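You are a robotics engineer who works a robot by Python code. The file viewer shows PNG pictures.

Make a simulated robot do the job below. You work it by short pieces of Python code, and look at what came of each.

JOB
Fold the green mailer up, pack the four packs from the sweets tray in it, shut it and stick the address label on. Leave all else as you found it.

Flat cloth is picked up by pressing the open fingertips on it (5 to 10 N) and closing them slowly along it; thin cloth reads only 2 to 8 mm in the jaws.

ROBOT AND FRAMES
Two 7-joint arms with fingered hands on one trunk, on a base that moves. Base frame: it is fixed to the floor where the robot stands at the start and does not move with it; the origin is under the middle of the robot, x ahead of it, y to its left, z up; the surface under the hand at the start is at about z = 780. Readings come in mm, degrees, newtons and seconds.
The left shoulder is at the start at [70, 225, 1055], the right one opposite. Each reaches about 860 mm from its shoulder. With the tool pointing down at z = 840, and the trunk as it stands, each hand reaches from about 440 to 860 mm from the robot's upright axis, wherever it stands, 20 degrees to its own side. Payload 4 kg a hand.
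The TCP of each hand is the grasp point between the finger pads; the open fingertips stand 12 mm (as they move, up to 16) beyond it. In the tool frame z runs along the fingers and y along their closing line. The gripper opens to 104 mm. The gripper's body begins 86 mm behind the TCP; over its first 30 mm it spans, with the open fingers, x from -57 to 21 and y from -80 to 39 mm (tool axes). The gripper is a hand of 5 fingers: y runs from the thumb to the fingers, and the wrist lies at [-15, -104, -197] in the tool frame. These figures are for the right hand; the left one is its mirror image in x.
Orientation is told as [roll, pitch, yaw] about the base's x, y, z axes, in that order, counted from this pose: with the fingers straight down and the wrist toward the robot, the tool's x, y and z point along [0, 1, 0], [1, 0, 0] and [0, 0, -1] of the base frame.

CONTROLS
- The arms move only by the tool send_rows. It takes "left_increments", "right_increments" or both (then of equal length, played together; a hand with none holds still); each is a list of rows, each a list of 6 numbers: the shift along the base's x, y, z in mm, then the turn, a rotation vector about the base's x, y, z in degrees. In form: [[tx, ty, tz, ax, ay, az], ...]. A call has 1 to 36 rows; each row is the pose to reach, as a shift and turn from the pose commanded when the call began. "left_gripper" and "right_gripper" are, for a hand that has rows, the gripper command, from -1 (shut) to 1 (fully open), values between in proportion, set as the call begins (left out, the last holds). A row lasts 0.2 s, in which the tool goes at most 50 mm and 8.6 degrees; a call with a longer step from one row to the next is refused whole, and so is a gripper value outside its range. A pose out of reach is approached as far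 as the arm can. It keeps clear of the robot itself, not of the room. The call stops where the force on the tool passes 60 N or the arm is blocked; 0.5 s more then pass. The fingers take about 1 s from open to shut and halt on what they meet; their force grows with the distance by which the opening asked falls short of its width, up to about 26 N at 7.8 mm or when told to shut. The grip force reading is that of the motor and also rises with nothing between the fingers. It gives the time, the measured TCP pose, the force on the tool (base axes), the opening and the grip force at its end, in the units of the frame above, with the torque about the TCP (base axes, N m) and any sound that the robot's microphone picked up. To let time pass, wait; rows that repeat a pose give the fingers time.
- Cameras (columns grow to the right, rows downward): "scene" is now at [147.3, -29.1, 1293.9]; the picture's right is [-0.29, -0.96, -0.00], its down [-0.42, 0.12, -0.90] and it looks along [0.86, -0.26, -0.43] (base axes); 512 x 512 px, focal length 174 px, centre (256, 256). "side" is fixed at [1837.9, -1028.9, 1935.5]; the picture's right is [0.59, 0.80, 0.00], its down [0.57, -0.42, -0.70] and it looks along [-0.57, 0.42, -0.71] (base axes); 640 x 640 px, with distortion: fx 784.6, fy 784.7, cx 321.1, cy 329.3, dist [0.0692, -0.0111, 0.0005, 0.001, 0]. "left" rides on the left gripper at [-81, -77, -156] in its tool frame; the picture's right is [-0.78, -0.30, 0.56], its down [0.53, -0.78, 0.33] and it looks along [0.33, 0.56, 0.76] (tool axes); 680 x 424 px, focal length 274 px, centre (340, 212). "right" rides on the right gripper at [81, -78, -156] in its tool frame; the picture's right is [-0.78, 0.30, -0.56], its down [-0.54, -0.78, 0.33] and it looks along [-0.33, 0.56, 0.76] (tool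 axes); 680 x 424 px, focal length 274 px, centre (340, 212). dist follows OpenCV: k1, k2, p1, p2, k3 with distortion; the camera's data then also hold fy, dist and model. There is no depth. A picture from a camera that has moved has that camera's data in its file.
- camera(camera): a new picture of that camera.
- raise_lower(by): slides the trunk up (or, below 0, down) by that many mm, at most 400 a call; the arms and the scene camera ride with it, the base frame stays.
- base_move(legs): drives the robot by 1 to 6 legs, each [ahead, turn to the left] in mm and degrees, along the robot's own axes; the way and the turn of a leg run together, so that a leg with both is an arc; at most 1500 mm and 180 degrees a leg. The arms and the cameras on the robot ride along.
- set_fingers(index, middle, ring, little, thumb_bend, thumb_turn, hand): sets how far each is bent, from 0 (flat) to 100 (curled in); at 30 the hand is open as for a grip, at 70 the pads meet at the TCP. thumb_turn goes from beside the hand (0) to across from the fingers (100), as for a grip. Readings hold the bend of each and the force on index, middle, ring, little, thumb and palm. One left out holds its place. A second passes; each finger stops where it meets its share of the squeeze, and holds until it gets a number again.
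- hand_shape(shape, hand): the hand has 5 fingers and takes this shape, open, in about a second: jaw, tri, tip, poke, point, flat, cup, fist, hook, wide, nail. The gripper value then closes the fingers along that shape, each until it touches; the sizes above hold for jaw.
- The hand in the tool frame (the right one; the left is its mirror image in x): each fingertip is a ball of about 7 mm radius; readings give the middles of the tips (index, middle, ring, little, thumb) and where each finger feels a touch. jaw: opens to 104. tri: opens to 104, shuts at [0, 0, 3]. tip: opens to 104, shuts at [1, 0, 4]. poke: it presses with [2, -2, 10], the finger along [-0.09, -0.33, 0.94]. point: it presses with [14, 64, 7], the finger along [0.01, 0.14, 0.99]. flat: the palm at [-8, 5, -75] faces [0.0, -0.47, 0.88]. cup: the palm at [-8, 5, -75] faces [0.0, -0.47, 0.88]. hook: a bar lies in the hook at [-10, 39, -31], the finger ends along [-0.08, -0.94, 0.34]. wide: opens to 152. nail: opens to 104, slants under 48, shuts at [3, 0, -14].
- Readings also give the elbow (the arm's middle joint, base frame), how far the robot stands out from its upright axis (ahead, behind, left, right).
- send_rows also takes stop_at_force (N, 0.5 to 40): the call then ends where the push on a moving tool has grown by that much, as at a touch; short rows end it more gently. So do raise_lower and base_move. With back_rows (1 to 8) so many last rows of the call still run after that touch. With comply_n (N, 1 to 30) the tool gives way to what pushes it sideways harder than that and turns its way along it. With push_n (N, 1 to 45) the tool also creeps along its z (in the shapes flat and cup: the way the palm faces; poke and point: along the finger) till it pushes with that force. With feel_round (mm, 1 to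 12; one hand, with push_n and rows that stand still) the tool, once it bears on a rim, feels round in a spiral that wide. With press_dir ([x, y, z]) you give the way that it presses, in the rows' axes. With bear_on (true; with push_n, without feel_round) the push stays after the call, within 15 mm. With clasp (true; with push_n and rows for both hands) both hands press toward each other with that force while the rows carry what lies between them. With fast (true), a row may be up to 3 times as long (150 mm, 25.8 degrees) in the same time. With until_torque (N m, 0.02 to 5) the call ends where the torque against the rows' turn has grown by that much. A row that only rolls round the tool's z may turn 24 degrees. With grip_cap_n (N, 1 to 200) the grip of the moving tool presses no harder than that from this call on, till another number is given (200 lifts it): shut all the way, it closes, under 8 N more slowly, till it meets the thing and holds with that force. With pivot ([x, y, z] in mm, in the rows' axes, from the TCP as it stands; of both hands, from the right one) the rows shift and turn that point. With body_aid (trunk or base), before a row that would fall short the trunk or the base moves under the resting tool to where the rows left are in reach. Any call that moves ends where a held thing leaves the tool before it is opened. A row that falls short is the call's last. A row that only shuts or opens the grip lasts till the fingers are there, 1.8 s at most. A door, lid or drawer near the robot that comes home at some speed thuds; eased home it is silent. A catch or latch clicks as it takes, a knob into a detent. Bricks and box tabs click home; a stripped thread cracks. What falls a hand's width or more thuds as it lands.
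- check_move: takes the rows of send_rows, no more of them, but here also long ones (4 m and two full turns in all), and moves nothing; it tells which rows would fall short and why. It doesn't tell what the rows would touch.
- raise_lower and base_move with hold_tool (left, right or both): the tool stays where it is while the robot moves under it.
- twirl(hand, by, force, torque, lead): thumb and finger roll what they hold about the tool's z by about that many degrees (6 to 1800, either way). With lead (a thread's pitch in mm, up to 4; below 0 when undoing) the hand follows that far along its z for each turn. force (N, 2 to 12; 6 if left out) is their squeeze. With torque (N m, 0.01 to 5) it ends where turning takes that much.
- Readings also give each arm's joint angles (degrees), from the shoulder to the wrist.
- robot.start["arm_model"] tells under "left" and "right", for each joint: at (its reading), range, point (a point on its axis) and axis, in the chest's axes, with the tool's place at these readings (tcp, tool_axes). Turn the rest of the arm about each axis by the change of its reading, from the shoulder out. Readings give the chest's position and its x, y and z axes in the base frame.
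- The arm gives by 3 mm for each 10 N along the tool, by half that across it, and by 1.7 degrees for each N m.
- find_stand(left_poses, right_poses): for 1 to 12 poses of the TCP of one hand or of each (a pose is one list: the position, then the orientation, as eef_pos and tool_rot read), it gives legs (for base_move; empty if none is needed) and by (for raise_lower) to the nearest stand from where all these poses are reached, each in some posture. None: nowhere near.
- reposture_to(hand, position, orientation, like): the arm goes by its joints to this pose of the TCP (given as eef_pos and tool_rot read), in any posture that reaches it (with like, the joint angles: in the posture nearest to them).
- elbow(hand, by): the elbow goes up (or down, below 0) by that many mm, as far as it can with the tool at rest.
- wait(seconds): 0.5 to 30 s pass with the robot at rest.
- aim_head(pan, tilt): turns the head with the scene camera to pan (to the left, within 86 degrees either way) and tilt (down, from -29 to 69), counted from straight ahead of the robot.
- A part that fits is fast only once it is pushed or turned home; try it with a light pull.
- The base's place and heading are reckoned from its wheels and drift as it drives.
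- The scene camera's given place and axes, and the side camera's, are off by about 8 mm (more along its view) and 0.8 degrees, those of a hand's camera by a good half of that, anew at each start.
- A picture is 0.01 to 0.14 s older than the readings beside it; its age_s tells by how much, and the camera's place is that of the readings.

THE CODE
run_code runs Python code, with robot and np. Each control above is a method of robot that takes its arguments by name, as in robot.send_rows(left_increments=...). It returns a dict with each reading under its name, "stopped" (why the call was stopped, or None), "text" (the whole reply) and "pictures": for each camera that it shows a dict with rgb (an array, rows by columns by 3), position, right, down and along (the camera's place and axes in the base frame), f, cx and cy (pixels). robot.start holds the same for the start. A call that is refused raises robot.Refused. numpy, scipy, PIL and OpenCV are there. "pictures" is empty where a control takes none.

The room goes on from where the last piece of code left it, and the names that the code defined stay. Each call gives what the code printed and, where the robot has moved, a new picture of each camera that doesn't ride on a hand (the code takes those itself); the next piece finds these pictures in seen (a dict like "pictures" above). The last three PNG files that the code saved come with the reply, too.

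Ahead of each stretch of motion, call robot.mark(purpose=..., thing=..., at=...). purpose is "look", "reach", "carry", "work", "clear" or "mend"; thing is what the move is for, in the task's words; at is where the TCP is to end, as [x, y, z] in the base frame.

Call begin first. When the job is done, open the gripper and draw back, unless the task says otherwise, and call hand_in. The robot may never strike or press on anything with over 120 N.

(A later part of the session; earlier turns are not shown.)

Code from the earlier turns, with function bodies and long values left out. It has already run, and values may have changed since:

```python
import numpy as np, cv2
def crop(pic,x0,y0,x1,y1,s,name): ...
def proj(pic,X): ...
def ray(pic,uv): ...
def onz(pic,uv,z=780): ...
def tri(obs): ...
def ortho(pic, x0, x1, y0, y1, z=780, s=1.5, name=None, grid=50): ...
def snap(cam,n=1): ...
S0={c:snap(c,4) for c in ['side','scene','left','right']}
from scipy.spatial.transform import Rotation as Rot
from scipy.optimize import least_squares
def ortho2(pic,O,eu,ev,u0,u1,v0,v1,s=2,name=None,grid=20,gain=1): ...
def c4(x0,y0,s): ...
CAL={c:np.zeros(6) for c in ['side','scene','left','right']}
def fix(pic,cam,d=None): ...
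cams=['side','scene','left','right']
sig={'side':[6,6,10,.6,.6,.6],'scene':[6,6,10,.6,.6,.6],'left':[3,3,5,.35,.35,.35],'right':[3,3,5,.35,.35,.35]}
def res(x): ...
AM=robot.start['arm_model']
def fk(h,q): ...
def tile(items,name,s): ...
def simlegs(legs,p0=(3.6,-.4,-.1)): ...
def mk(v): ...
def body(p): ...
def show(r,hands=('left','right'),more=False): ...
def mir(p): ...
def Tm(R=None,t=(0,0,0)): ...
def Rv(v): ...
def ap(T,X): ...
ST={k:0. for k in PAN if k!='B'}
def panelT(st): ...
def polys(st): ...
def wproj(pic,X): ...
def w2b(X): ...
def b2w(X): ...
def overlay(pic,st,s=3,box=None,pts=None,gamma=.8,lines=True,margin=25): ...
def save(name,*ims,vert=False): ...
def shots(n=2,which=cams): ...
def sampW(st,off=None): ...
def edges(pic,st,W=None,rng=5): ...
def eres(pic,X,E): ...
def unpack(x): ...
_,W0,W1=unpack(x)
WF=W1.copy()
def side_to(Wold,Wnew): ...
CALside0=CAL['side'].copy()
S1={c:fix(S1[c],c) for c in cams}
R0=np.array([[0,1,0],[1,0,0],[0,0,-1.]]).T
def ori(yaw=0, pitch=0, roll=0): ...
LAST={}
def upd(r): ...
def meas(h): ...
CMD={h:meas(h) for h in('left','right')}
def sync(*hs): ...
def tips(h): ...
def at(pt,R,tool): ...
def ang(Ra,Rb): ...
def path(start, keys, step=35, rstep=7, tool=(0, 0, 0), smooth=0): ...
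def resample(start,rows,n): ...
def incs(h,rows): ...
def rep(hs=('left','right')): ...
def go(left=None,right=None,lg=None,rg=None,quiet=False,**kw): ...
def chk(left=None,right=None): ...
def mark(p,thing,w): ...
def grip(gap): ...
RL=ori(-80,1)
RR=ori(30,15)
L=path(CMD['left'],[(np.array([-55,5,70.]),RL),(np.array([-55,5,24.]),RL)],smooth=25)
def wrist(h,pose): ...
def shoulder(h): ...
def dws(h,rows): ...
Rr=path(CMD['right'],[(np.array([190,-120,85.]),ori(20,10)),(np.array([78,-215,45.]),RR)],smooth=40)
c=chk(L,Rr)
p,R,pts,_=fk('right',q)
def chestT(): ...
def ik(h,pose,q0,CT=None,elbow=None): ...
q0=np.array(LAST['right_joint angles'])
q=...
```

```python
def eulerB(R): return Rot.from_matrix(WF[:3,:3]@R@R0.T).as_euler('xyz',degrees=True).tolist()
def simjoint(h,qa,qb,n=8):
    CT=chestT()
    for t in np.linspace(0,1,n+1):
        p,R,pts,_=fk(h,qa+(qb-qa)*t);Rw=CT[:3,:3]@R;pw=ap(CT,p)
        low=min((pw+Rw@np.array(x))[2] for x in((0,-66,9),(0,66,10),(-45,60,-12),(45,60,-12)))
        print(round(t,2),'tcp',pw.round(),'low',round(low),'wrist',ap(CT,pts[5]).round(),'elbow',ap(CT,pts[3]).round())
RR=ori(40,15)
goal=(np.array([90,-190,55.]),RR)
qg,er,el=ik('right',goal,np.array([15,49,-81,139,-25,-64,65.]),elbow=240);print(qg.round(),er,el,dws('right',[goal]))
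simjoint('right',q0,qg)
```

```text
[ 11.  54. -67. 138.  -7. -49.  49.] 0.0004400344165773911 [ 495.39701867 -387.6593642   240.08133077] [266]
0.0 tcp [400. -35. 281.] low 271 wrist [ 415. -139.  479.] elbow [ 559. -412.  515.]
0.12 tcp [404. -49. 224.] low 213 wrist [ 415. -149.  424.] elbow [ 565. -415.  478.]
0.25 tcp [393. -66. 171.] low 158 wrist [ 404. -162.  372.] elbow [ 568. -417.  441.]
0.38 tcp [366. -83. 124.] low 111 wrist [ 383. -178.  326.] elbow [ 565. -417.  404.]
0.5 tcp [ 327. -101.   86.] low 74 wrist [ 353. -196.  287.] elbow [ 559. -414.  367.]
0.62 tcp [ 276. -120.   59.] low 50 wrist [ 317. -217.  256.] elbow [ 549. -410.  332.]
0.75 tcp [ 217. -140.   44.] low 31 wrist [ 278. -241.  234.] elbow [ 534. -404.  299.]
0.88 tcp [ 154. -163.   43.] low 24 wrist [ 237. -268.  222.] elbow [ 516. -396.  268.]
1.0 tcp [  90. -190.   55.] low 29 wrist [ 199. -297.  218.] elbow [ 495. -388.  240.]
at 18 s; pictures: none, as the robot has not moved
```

```python
L=path(CMD['left'],[(np.array([-55,5,70.]),RL),(np.array([-55,5,21.]),RL)],smooth=25)
mark('reach','green mailer',(-55,5,13))
go(L);print(b2w(LAST['left_elbow']))
S2=shots(2,['left'])
go([CMD['left']]*5,push_n=10,bear_on=True);print(tips('left').round(1));print(LAST['text'])
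save('a.png',overlay(S2['left'],ST,2,[0,0,680,424]))
```

```text
t 21.1 stopped: None
  ! left joints allow a turn about the tool's z of: [140.0, -140.0]
  left tcp [-55.4   3.8  21.5] err [-0.4 -1.2  0.5] 0.2 F [ 0.4 -0.6  0.4] gap 103.8 fing [0.0, 0.1, 0.0, 0.1, 0.0, 0.2] q [56, 36, -81, 87, 87, -46, -40]
[-389.98232335 -202.81155237  290.37623111]
t 22.6 stopped: None
  ! left_mean force: [-0.8, -0.34, 4.08]
  ! left_touch: [-, [8.4, 61.2, 10.5], -, -, [0.3, -60.9, 8.5]]
  ! right_mean force: [-0.14, 0.01, 0.18]
  ! left joints allow a turn about the tool's z of: [140.0, -150.0]
  left tcp [-54.5   5.8   9.9] err [0. 0. 0.] 0.0 F [-1.3 -1.7  9.1] gap 103.2 fing [0.0, 6.5, 0.0, 0.1, 2.7, 0.1] q [55, 35, -80, 85, 88, -45, -42]
[[   3.6   10.1    8.9]
 [   0.7   25.6    7.4]
 [  -0.3   43.9   11.5]
 [  -5.6   58.3   30.9]
 [-113.8   -4.7    7.1]]
clock: 22.6
left_eef_pos: [661.8, -430.0, 793.2]
left_tool_rot: [0.2, -1.6, -11.6]
left_contact_force: [-1.8, -1.1, 9.1]
left_mean force: [-0.8, -0.34, 4.08]
left_still pressing with: 10
left_torque: [0.04, -0.25, -0.06]
left_finger_gap: 103.2
left_grasp_force: 0.1
left_shape: jaw
left_bend: [30.0, 31.0, 30.0, 30.0, 29.0, 97.0]
left_finger forces: [0.0, 6.5, 0.0, 0.1, 2.7, 0.1]
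left_fingertips: [[-5.9, 57.9, 2.6], [9.8, 57.7, 4.1], [28.0, 60.0, 0.1], [43.2, 57.9, -19.3], [0.0, -60.3, 1.1]]
left_touch: [-, [8.4, 61.2, 10.5], -, -, [0.3, -60.9, 8.5]]
left_joint angles: [54.9, 35.0, -80.3, 84.9, 87.7, -44.8, -42.4]
left_elbow: [278.9, -502.8, 1068.3]
right_eef_pos: [1070.7, -635.0, 1065.1]
right_tool_rot: [0.0, 0.0, 68.4]
right_contact_force: [-0.3, -0.2, -0.6]
right_mean force: [-0.14, 0.01, 0.18]
right_torque: [0.0, -0.02, 0.0]
right_finger_gap: 103.4
right_grasp_force: 0.1
right_shape: jaw
right_bend: [30.0, 30.0, 30.0, 30.0, 30.0, 97.0]
right_finger forces: [0.0, 0.1, 0.0, 0.0, 0.0, 0.0]
right_fingertips: [[6.4, 58.3, 2.9], [-11.4, 59.0, 4.4], [-27.5, 59.1, 0.0], [-43.4, 57.3, -18.8], [-0.4, -59.0, 1.6]]
right_joint angles: [-3.5, 102.8, 2.6, 121.4, 77.2, -52.2, 40.7]
right_elbow: [1079.0, -1043.6, 1296.2]
left joints allow a turn about the tool's z of: [140.0, -150.0]
trunk travel left (down, up): [-720.0, 220.0]
robot x, y, heading: [536.5, -935.0, 68.5]
stands out: [575.0, 270.0, 471.0, 621.0]
chest position: [535.1, -930.2, 1226.6]
chest axes: [[0.3689, 0.9295, 0.0011], [-0.9295, 0.3689, 0.0001], [-0.0003, -0.001, 1.0]]
head pan, tilt: [-0.1, 49.9]
at 23 s; pictures: scene, side, a.png
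```

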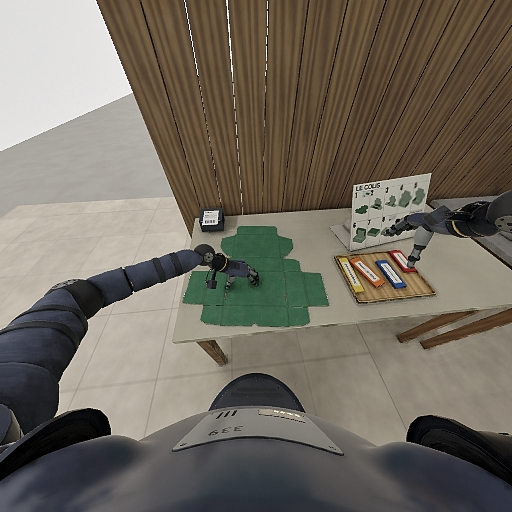

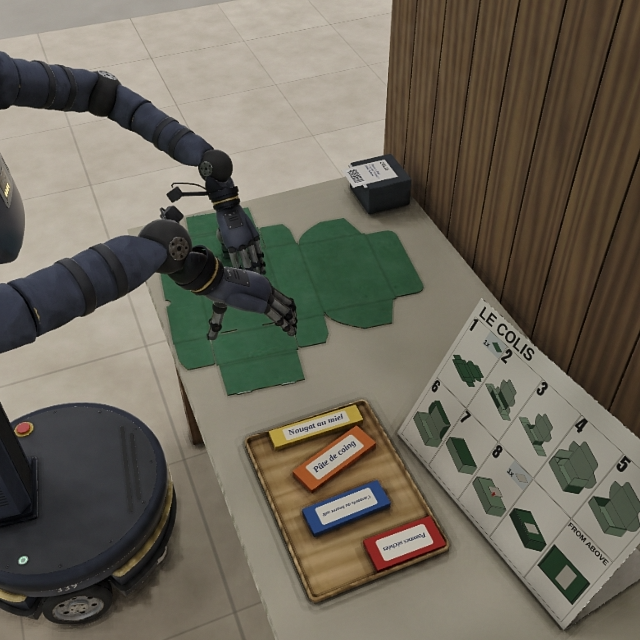

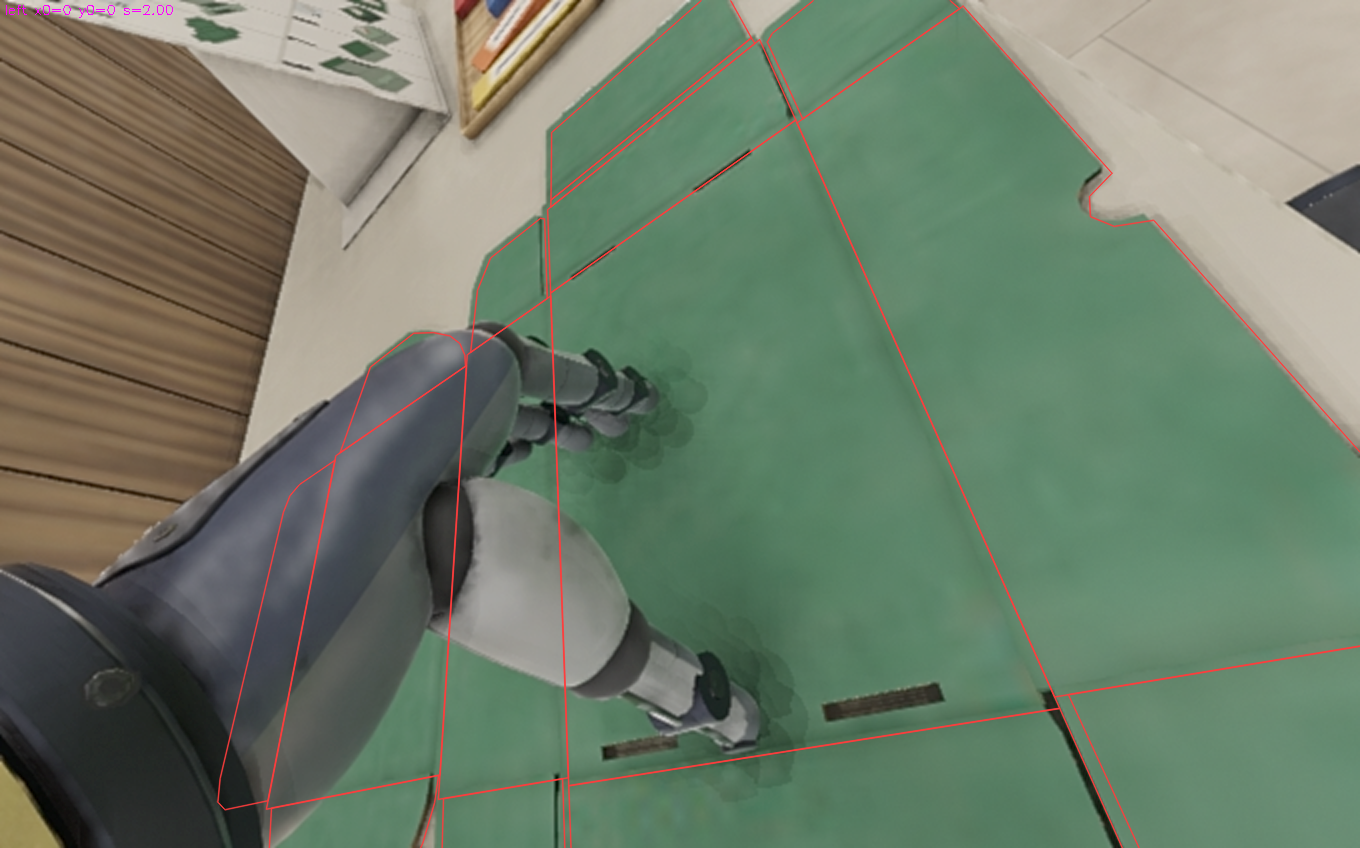

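```python
def fitst(S,st,free,rngs=(10,5,2.5),verbose=True,prior=None):
    st=dict(st);x0=np.array([st[k] for k in free],float)
    for rng in rngs:
        EE={c:edges(p,st,None,rng) for c,p in S.items()}
        def f(x):
            s2=dict(st);s2.update(zip(free,x));X=w2b(sampW(s2))
            return np.r_[np.concatenate([eres(S[c],X,EE[c])/(.7 if c in('side','scene') else 1.5) for c in S]),(x-x0)/15]
        s=least_squares(f,[st[k] for k in free],loss='cauchy');st.update(zip(free,map(float,s.x)))
    if verbose:
        sd=np.sqrt(np.diag(np.linalg.inv(s.jac.T@s.jac)))
        print({c:len(E) for c,E in EE.items()},'med',round(float(np.median(abs(s.fun))),2),{k:(round(st[k],1),round(float(d),1)) for k,d in zip(free,sd)})
    return st
def shiftWF(dz):
    global WF
    WF=WF@Tm(None,(0,0,dz))
    for h in CMD: CMD[h]=(CMD[h][0]-[0,0,dz],CMD[h][1])
shiftWF(-1.5);ST['w']=2.5
p,R=CMD['left'];mark('work','green mailer',p+[-30,-42,0])
go(path(CMD['left'],[(p+[-30,-42,0],R)],step=8)+[(p+[-30,-42,0],R)],push_n=10,bear_on=True);print(tips('left').round(1))
S2=shots(2);ST.update(u=-30,v=-42)
ST=fitst(S2,ST,['u','v','yaw'])
save('a.png',overlay(S2['scene'],ST,800),overlay(S2['side'],ST,800))
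save('b.png',overlay(S2['left'],ST,1.5,[0,0,680,424]),overlay(S2['right'],ST,1.5,[0,0,680,424]),vert=True)
```

```text
t 24.7 stopped: None
  ! left_touch: [-, [7.5, 62.4, 11.4], -, -, [-2.6, -63.3, 7.8]]
  ! left joints allow a turn about the tool's z of: [150.0, -140.0]
  left tcp [-81.9 -34.9  10.3] err [0. 0. 0.] 0.0 F [ 2.1  4.  11.6] gap 95.3 fing [0.0, 5.8, 0.0, 0.0, 6.1, 0.1] q [52, 43, -81, 95, 84, -43, -39]
[[ -23.8  -30.7    9.1]
 [ -25.5  -13.6    7.6]
 [ -27.6    3.    12. ]
 [ -32.8   17.3   31.5]
 [-139.5  -45.6    7.5]]
{'side': 148, 'scene': 179, 'left': 60, 'right': 44} med 0.42 {'u': (-0.4, 0.3), 'v': (-0.0, 0.2), 'yaw': (0.0, 0.1)}
at 27 s; pictures: scene, side, a.png, b.png
```

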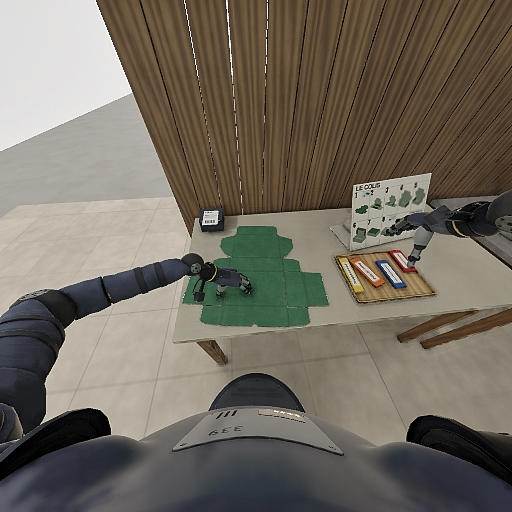

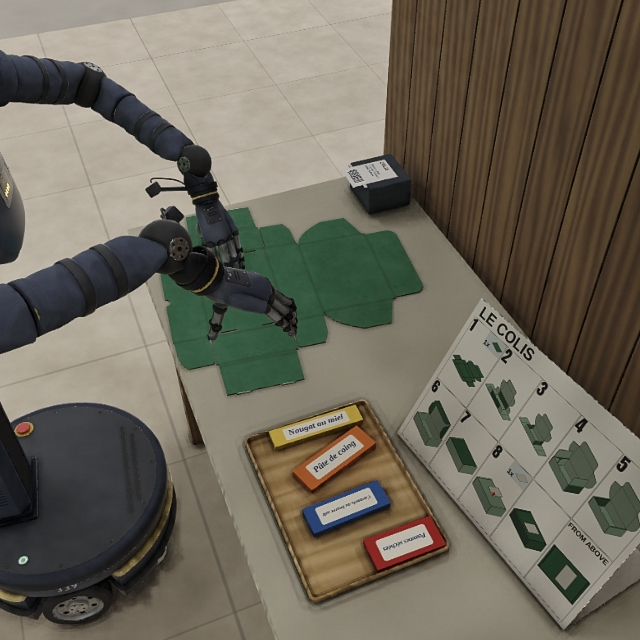

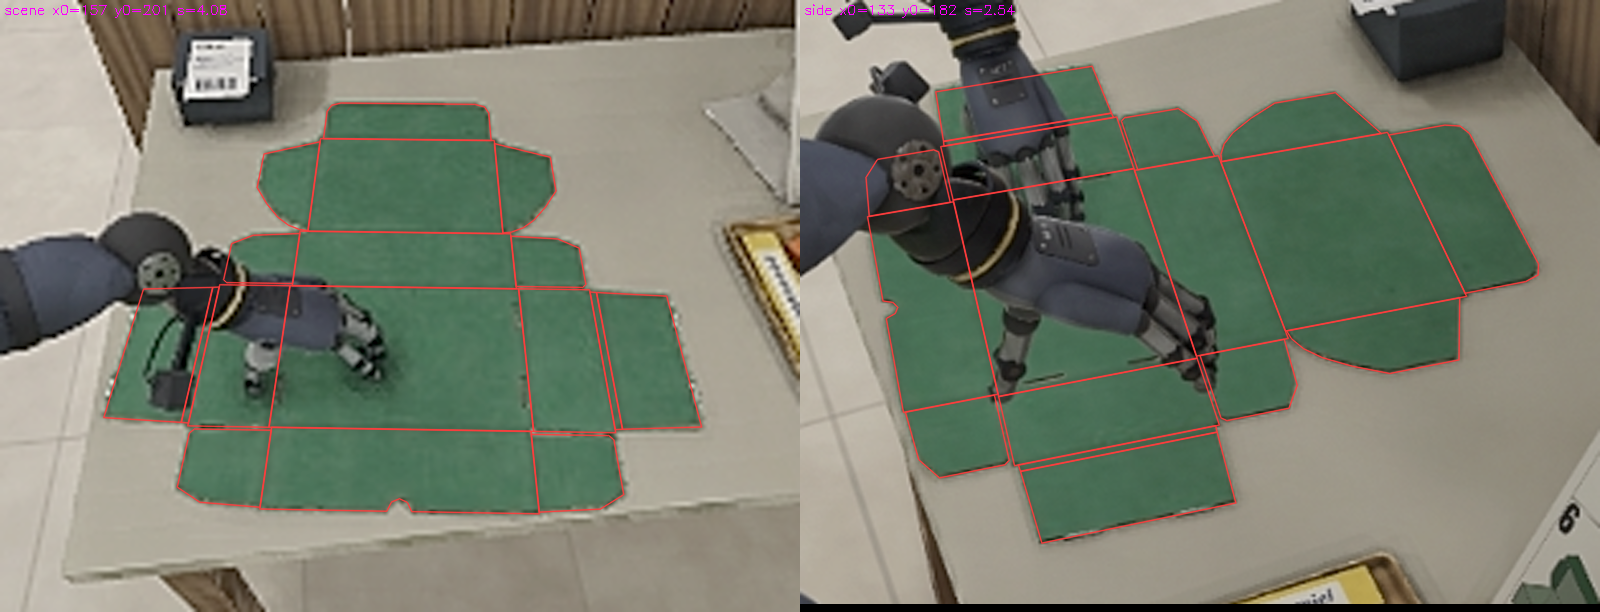

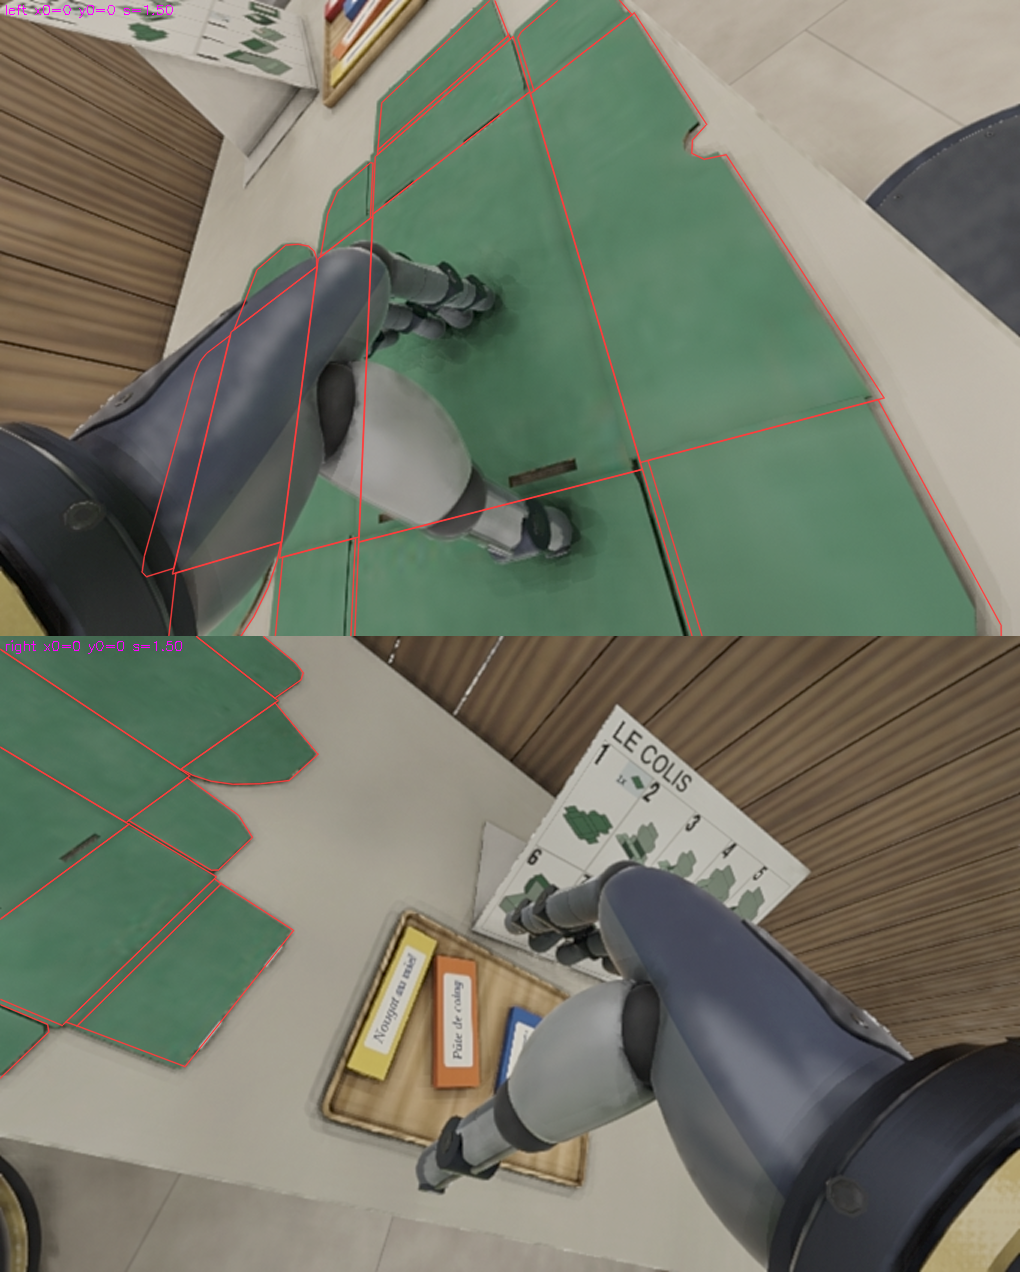

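```python
ST.update(u=0.,v=0.,yaw=0.)
mark('mend','green mailer',(-65,8,11))
p,R=CMD['left'];RL=ori(-85,1)
go(path(CMD['left'],[(p+[2,5,10],RL),(np.array([-65,5,20.]),RL),(np.array([-65,8,14.]),RL)],step=20,smooth=6),quiet=True)
go([CMD['left']]*3,push_n=12,bear_on=True);print(tips('left').round(1))
mark('reach','front wall of the green mailer',(60,-150,60))
r=upd(robot.hand_shape(shape='nail',hand='right'));print(LAST['right_fingertips'],LAST['right_bend'],LAST['right_finger_gap'])
RR=ori(18,10);goal=(np.array([62,-148,72.]),RR)
q0=np.array(LAST['right_joint angles']);qg,er,el=ik('right',goal,np.array([15,49,-70,135,-10,-50,50.]),elbow=250);print(qg.round(),er,el,dws('right',[goal]))
simjoint('right',q0,qg)
```

```text
t 29.3 stopped: None
  ! left_mean force: [-2.82, -1.35, 8.6]
  ! left_touch: [-, [11.1, 62.4, 11.0], -, -, [0.0, -60.2, 8.6]]
  ! right_mean force: [-0.22, 0.15, 0.1]
  ! left joints allow a turn about the tool's z of: [130.0, -160.0]
  left tcp [-66.5   7.2  11.5] err [0. 0. 0.] 0.0 F [-3.5 -2.8 10.1] gap 103.9 fing [0.0, 9.1, 0.1, 0.0, 1.1, 0.0] q [55, 35, -78, 82, 93, -49, -52]
[[  -8.3    6.6   10.3]
 [  -9.4   23.7    9.2]
 [  -9.4   40.5   12.7]
 [ -13.3   55.5   32. ]
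 [-126.7    1.9    9.1]]
[[0.8, 57.9, 3.0], [-9.1, -4.5, -46.1], [-25.6, -6.8, -52.3], [-37.2, -9.5, -57.4], [-0.4, -59.0, 1.6]] [31.0, 92.0, 93.0, 93.0, 30.0, 97.0] 103.4
[ 44.  39. -95. 136.  -5. -84.  81.] 0.000466023860456525 [ 428.36264735 -249.48870895  249.89592896] [280]
0.0 tcp [399. -35. 283.] low 273 wrist [ 414. -139.  480.] elbow [ 557. -412.  516.]
0.12 tcp [408. -57. 220.] low 205 wrist [ 416. -149.  423.] elbow [ 565. -418.  469.]
0.25 tcp [392. -75. 161.] low 144 wrist [ 399. -157.  369.] elbow [ 565. -414.  421.]
0.38 tcp [356. -90. 113.] low 93 wrist [ 364. -165.  323.] elbow [ 558. -402.  375.]
0.5 tcp [ 306. -100.   77.] low 58 wrist [ 316. -174.  288.] elbow [ 543. -381.  334.]
0.62 tcp [ 246. -109.   57.] low 39 wrist [ 261. -189.  265.] elbow [ 522. -353.  300.]
0.75 tcp [ 182. -118.   50.] low 37 wrist [ 206. -210.  253.] elbow [ 495. -321.  274.]
0.88 tcp [ 120. -130.   56.] low 44 wrist [ 157. -239.  248.] elbow [ 464. -286.  257.]
1.0 tcp [  62. -148.   72.] low 52 wrist [ 119. -274.  248.] elbow [ 428. -249.  250.]
at 30 s; pictures: scene, side
```

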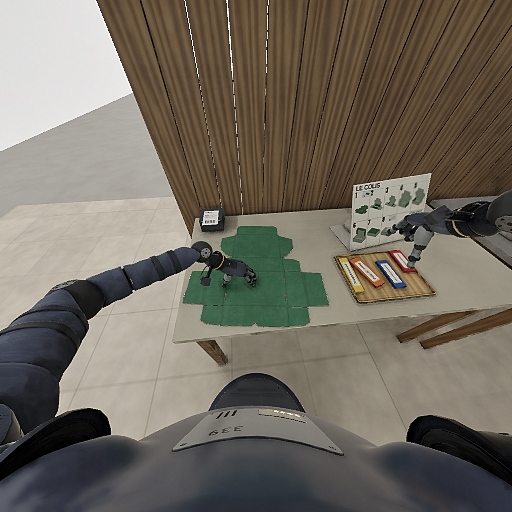

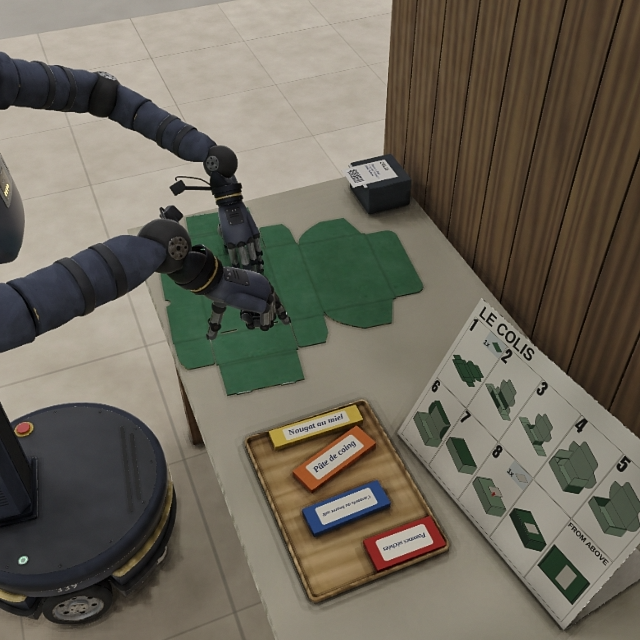

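```python
r=upd(robot.reposture_to(hand='right',position=w2b(goal[0]).tolist(),orientation=eulerB(goal[1]),like=qg.round(1).tolist()));CMD['right']=goal;rep()
go(right=path(CMD['right'],[(np.array([62,-146,22.]),RR)],step=10),rg=grip(40))
print(LAST['right_fingertips'],LAST['right_bend'],tips('right').round(1))
S2=shots(3)
ST=fitst(S2,ST,['u','v','yaw'])
save('a.png',overlay(S2['left'],ST,2,[0,0,680,424],pts=tips('right'),lines=False))
save('b.png',overlay(S2['right'],ST,2,[0,0,680,424]))
```

```text
t 34.6 stopped: None
  ! left_touch: [-, [10.9, 62.6, 10.5], -, -, [-3.1, -60.3, 8.4]]
  left tcp [-66.6   6.6  11.5] err [-0.1 -0.6  0. ] 0.3 F [-2.6 -1.3 12.4] gap 96.1 fing [0.0, 8.4, 0.0, 0.1, 2.9, 0.0] q [55, 35, -78, 82, 93, -49, -52]
  right tcp [  62.7 -147.8   71.6] err [ 0.7  0.2 -0.4] 0.2 F [ 0.6  0.4 -0.1] gap 103.9 fing [0.0, 0.0, 0.0, 0.1, 0.1, 0.1] q [40, 39, -91, 135, -5, -83, 77]
t 36.5 stopped: None
  ! left_touch: [-, [8.9, 62.7, 10.6], -, -, [-2.7, -61.3, 8.3]]
  ! right joints allow a turn about the tool's z of: [90.0, -90.0]
  right tcp [  61.8 -147.4   21.1] err [-0.2 -1.4 -0.9] 0.2 F [ 0.1 -0.6 -0.1] gap 40.7 fing [0.0, 0.0, 0.0, 0.0, 0.0, 0.1] q [37, 39, -93, 128, -11, -76, 80]
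[[0.9, 26.7, -12.9], [-9.3, -4.3, -47.4], [-24.4, -6.3, -55.3], [-35.7, -8.4, -61.2], [1.0, -27.5, -13.7]] [65.0, 93.0, 95.0, 96.0, 43.0, 100.0] [[  53.5 -124.8   38.4]
 [  74.4 -156.3   67. ]
 [  89.8 -154.9   74.5]
 [ 101.5 -154.4   79.9]
 [  69.8 -175.7   29.8]]
{'side': 127, 'scene': 168, 'left': 56, 'right': 59} med 0.43 {'u': (-0.0, 0.3), 'v': (0.5, 0.2), 'yaw': (0.1, 0.1)}
at 40 s; pictures: scene, side, a.png, b.png
```

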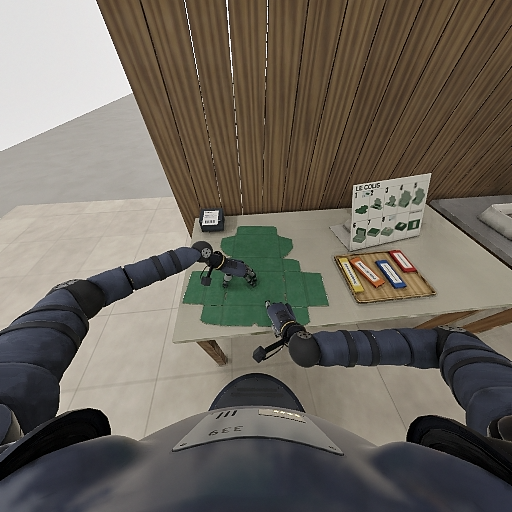

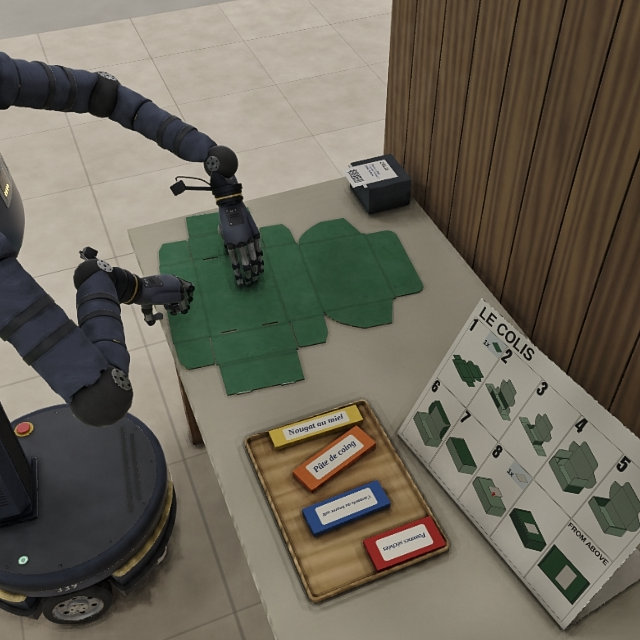

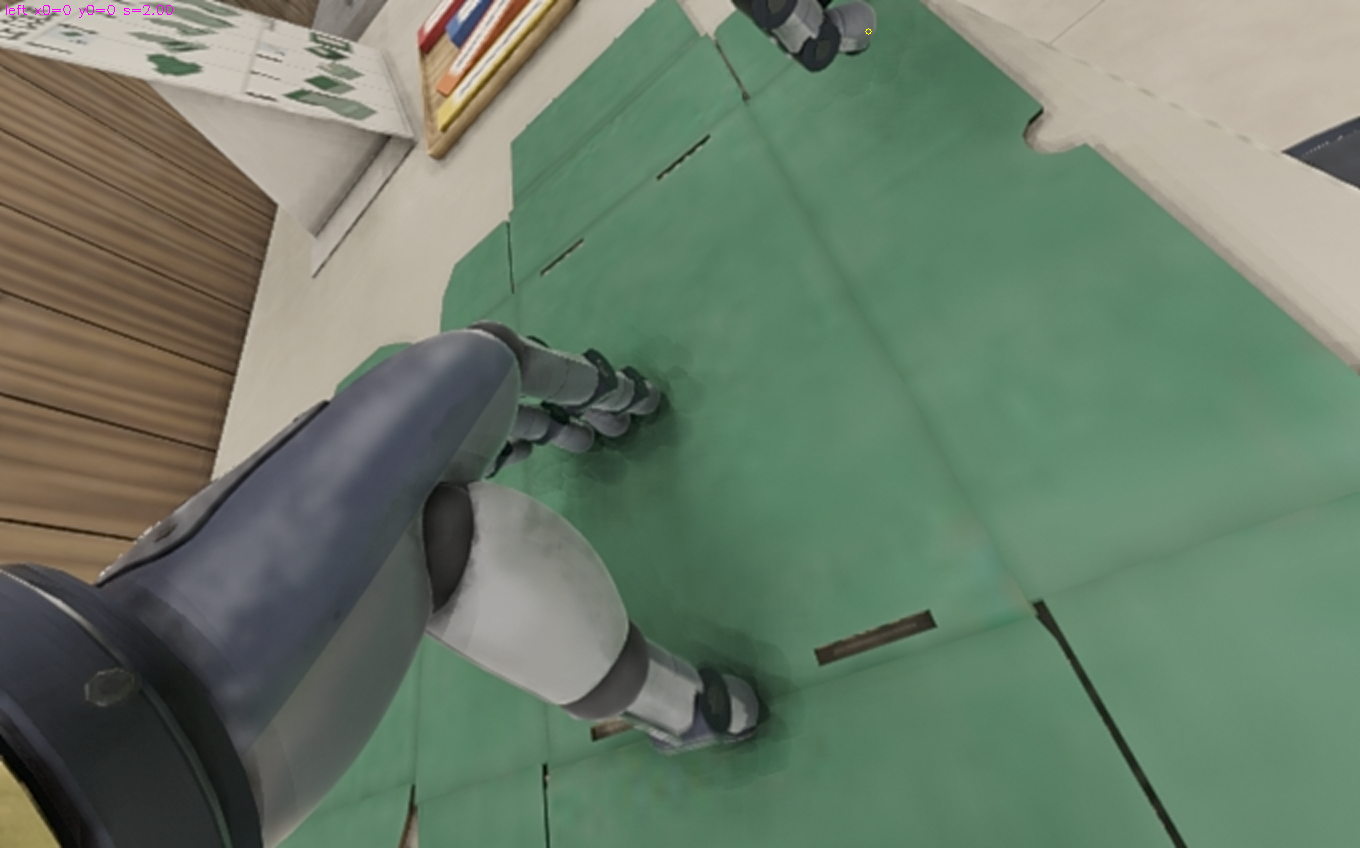

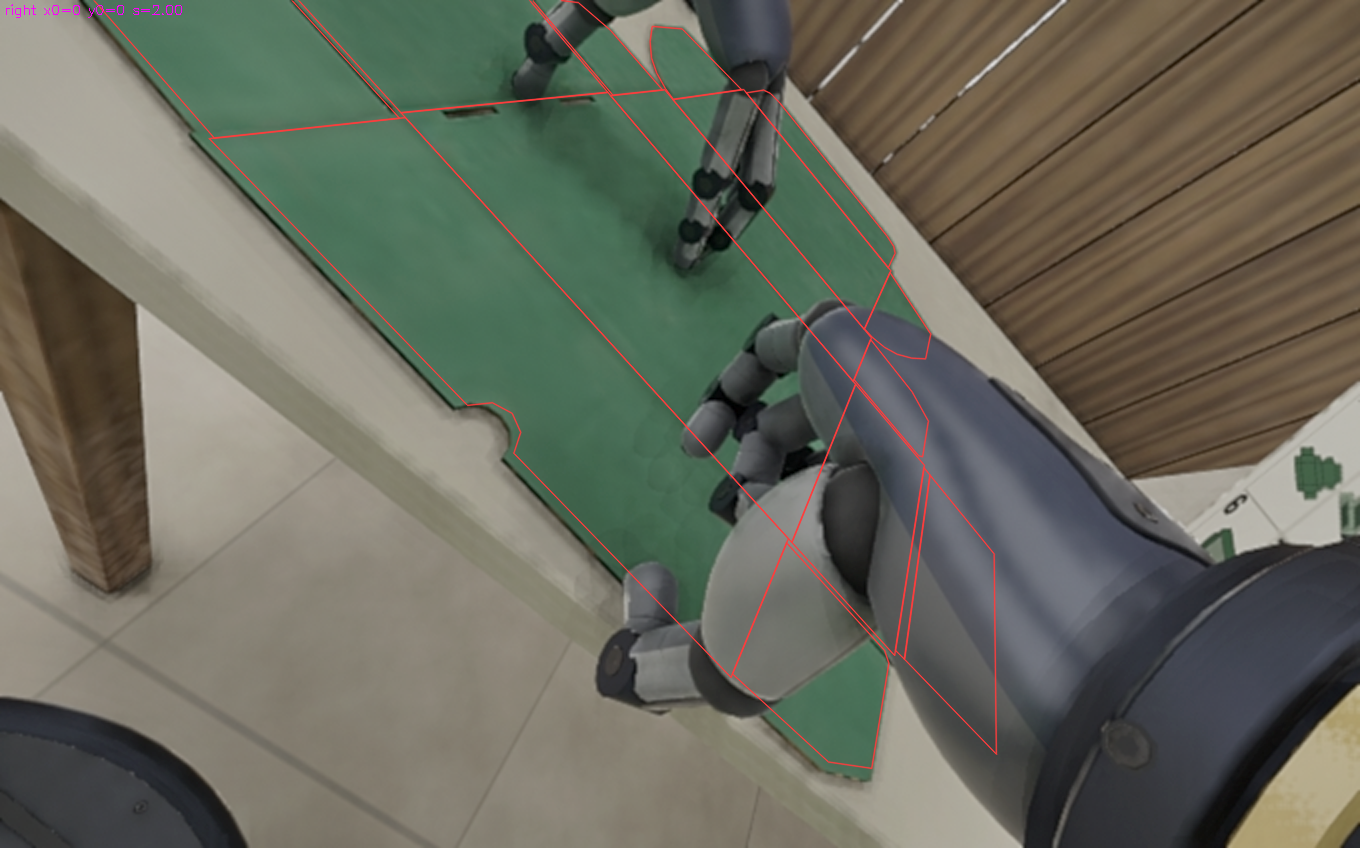

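```python
S3=S2
WFa=WF.copy();W0a=W0.copy()
def unpack2(x):
    Wa=W0a@Tm(Rv([0,0,x[26]]),(x[24],x[25],x[30]-1.5));Wb=WFa@Tm(Rv([0,0,x[29]]),(x[27],x[28],x[30]))
    V=[(fix(S0[c],c,x[6*i:6*i+6]),Wa,i) for i,c in enumerate(cams)]
    for S in(S1,S3): V+=[(fix(S[c],c,x[6*i:6*i+6]),Wb,i) for i,c in enumerate(cams) if c!='side']
    return V,Wa,Wb
x=np.r_[CALside0,np.concatenate([CAL[c] for c in cams[1:]]),np.zeros(7),np.zeros(4)]
st0=dict(ST);st0.update(u=0,v=0,yaw=0,w=2.5);Xs=sampW(st0)
for rng in(8,4,2.5):
    V,_,_=unpack2(x);EE=[edges(p,st0,W,rng) for p,W,i in V]
    def f(x):
        V,_,_=unpack2(x);r=[(eres(p,ap(W,Xs),E)+x[31+i])/.8 for (p,W,i),E in zip(V,EE)]
        return np.r_[np.concatenate(r),np.concatenate([x[6*i:6*i+6]/sig[c] for i,c in enumerate(cams)]),x[30]/.5,x[31:]/.5]
    s=least_squares(f,x,loss='soft_l1');x=s.x
    print([len(E) for E in EE],np.sqrt(np.mean(s.fun**2))*.8)
print(x[:24].reshape(4,6).round(2),x[24:].round(2))
V,Wa,Wb=unpack2(x);print([round(float(np.sqrt(np.mean(eres(p,ap(W,Xs),E)**2))),2) for (p,W,i),E in zip(V,EE)])
for i,c in enumerate(cams):CAL[c]=x[6*i:6*i+6].copy()
CALside0=CAL['side'].copy();CAL['side']=side_to(Wa,Wb);W0=Wa
ST.update(u=x[27],v=x[28],yaw=x[29]);S3={c:fix(S3[c],c) for c in cams}
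tp=np.vstack([tips('right'),tips('left')])
save('a.png',overlay(S3['right'],ST,4,[200,180,440,400],pts=tp),overlay(S3['left'],ST,7,[360,0,460,120],pts=tp,lines=False,gamma=.6))
save('b.png',overlay(S3['side'],ST,12,[125,265,205,340],pts=tp,lines=False,gamma=.6),overlay(S3['right'],ST,6,[240,0,400,150],pts=tp,lines=False,gamma=.6))
```

```text
[171, 197, 86, 158, 188, 114, 48, 166, 52, 60] 0.3269393501491235
[171, 199, 87, 158, 188, 117, 50, 168, 56, 60] 0.3219741815164055
[171, 199, 87, 158, 187, 118, 50, 168, 56, 60] 0.31406139886622886
[[ 0.21 -3.52 -1.94 -0.24 -0.89 -0.09]
 [-2.6  -2.99  5.46 -0.05 -0.76 -0.78]
 [ 2.82 -1.53 -0.31  0.26 -0.3   0.1 ]
 [ 4.76  1.61  4.5  -0.34  0.54 -0.72]] [ 0.28 -1.25  0.    1.56  0.13 -0.02  0.17  0.21  0.12 -0.21 -0.01]
[0.28, 0.28, 0.49, 0.31, 0.33, 0.47, 0.41, 0.26, 0.31, 0.25]
at 40 s; pictures: a.png, b.png
```

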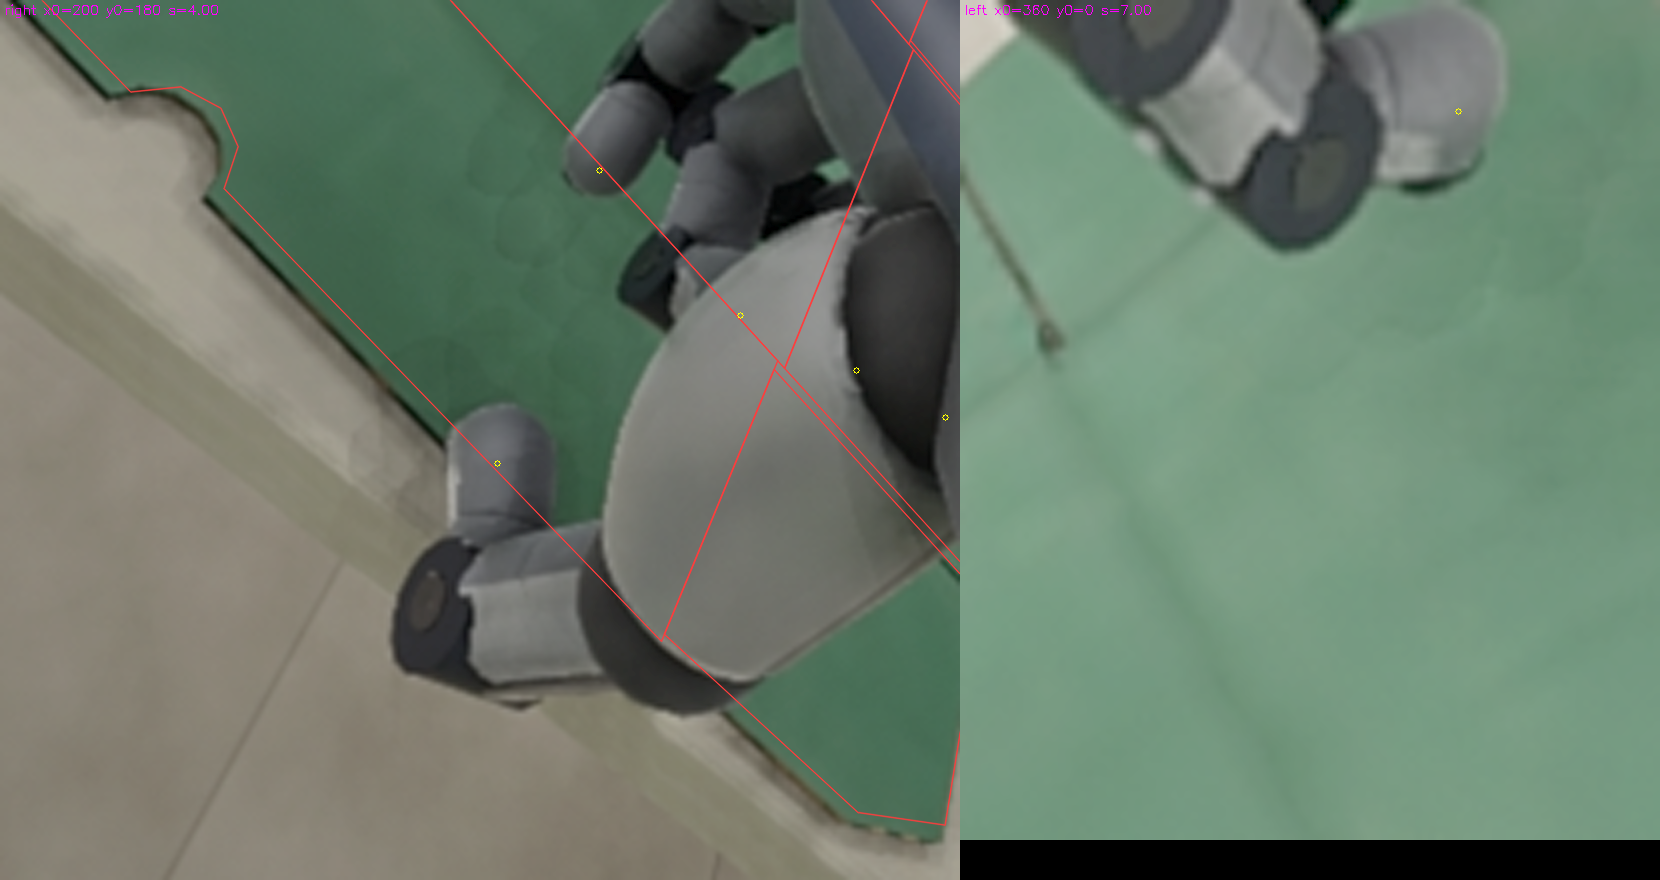

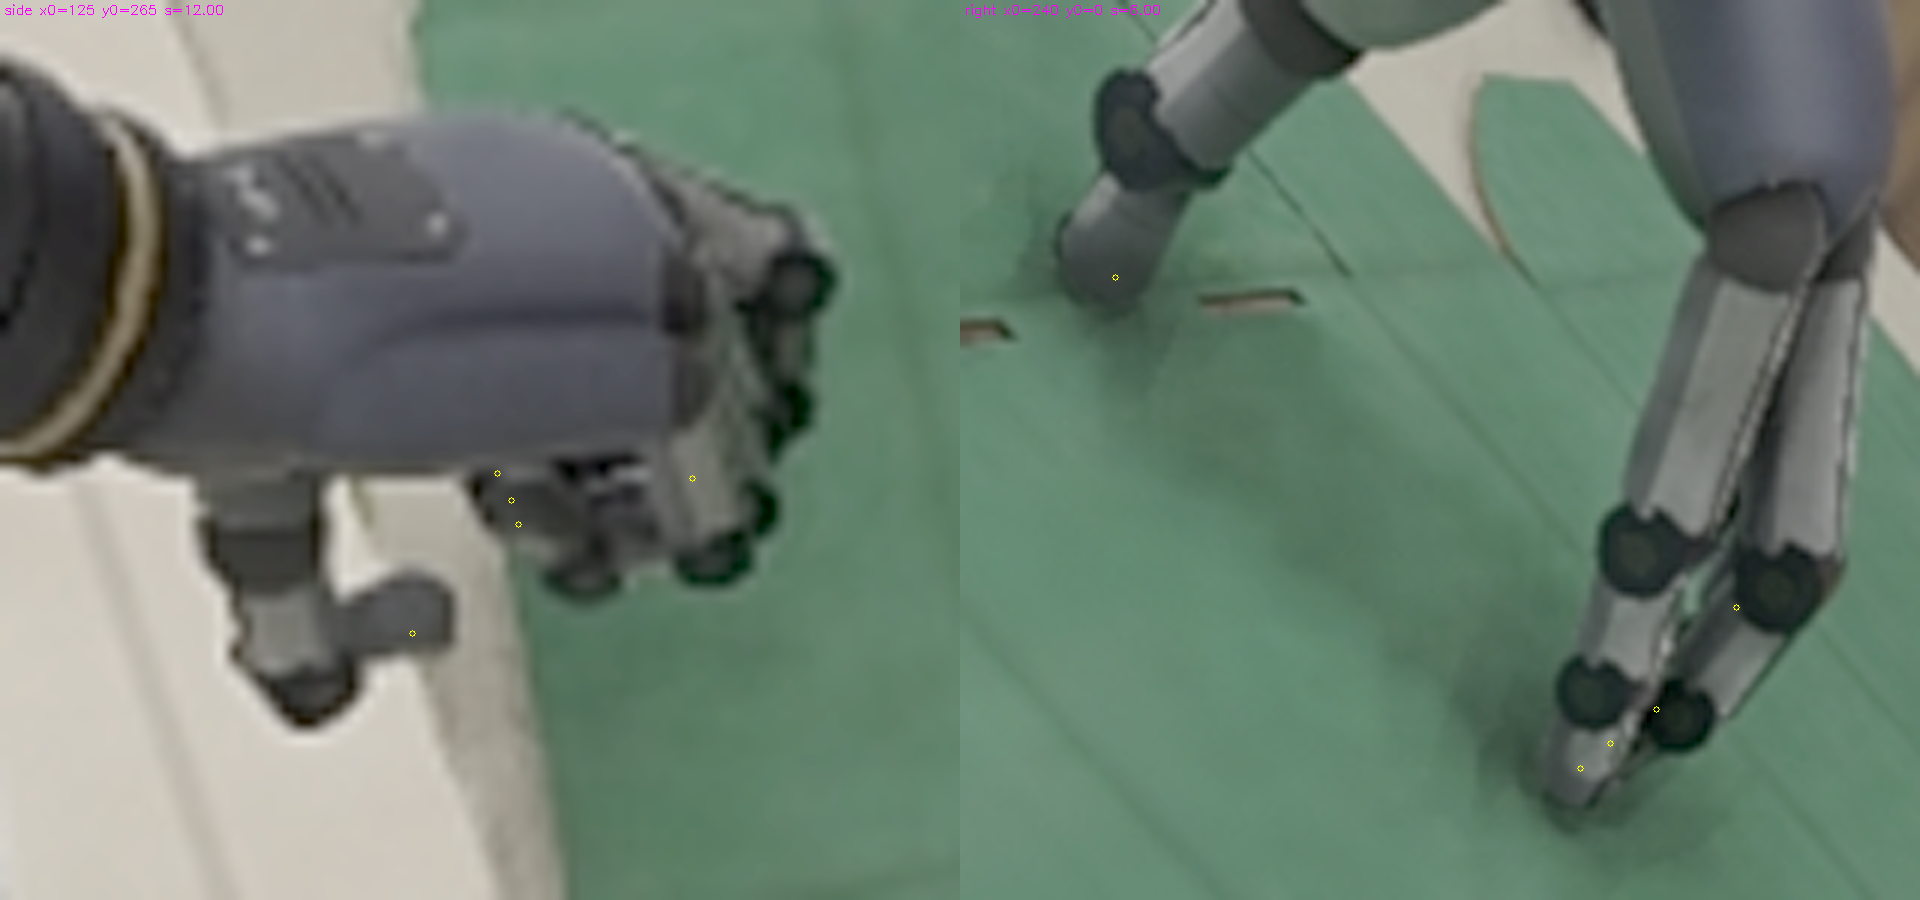

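```python
def toolray(pic,h,uv,xplane):
    p,R=meas(h);o=R.T@(b2w(pic['position'])-p);d=R.T@WF[:3,:3].T@ray(pic,uv);return o+d*(xplane-o[0])/d[0]
pic=S3['right']
for n,uv,xp in(('thumb IP disc',(200+425/4,180+600/4),10),('thumb tip',(200+500/4,180+457/4),1),('thumb neck',(200+498/4,180+525/4),1),('index tip',(200+605/4,180+155/4),1),('index neck',(200+640/4,180+100/4),1)):
    print(n,toolray(pic,'right',uv,xp).round(1))
for uv in((200+100/4,180+90/4),(200+210/4,180+200/4),(200+440/4,180+440/4),(200+740/4,180+725/4)): print('board edge',b2w(onz(pic,uv,WF[2,3]+2.5)).round(1))
for uv in((200+10/4,180+205/4),(200+400/4,180+520/4),(200+880/4,180+875/4)): print('table edge',b2w(onz(pic,uv,WF[2,3])).round(1))
```

```text
thumb IP disc [ 10.  -50.6 -24.8]
thumb tip [  1.  -26.5 -13.8]
thumb neck [  1.  -37.  -19.9]
index tip [  1.   29.8 -13.3]
index neck [  1.   40.  -18.9]
board edge [ -12.4 -161.8    2.5]
board edge [  12.5 -161.4    2.5]
board edge [  68.9 -161.8    2.5]
board edge [ 146.6 -158.3    2.5]
table edge [  -6.  -185.1    0. ]
table edge [  71.9 -176.1    0. ]
table edge [ 189.8 -157.4    0. ]
at 40 s; pictures: none, as the robot has not moved
```

```python
TH=np.array([1.0,-27.5,-13.7]);RR=ori(12,5)
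mark('reach','front wall of the green mailer',at((60,-172.5,9),RR,TH)[0])
go(right=path(CMD['right'],[at((60,-172.5,13),RR,TH)],step=10,rstep=3,tool=TH),quiet=True)
go(right=[CMD['right']]*3,push_n=2.5);print(tips('right').round(1),LAST['right_fingertips'])
S=shots(1,['right']);save('a.png',overlay(S['right'],ST,4,[200,180,440,400],pts=tips('right'),lines=False))
```

```text
t 42.8 stopped: None
  ! left_mean force: [-2.15, -0.57, 12.16]
  ! left_touch: [-, [9.5, 61.7, 11.9], -, -, [-3.8, -62.3, 8.0]]
  ! right_mean force: [-0.11, 0.12, -0.07]
  ! right joints allow a turn about the tool's z of: [80.0, -90.0]
  right tcp [  54.2 -143.4   -0. ] err [0. 0. 0.] 0.0 F [ 0.4 -0.2 -0.2] gap 40.6 fing [0.1, 0.1, 0.0, 0.0, 0.1, 0.1] q [35, 34, -91, 122, -7, -81, 82]
[[  47.9 -118.7   15.1]
 [  64.8 -149.7   46.9]
 [  80.1 -149.2   54.6]
 [  91.7 -149.4   60.4]
 [  59.4 -171.9   13.5]] [[0.9, 26.7, -12.9], [-9.3, -4.3, -47.4], [-24.4, -6.3, -55.3], [-35.7, -8.4, -61.2], [0.7, -27.7, -16.0]]
at 43 s; pictures: scene, side, a.png
```

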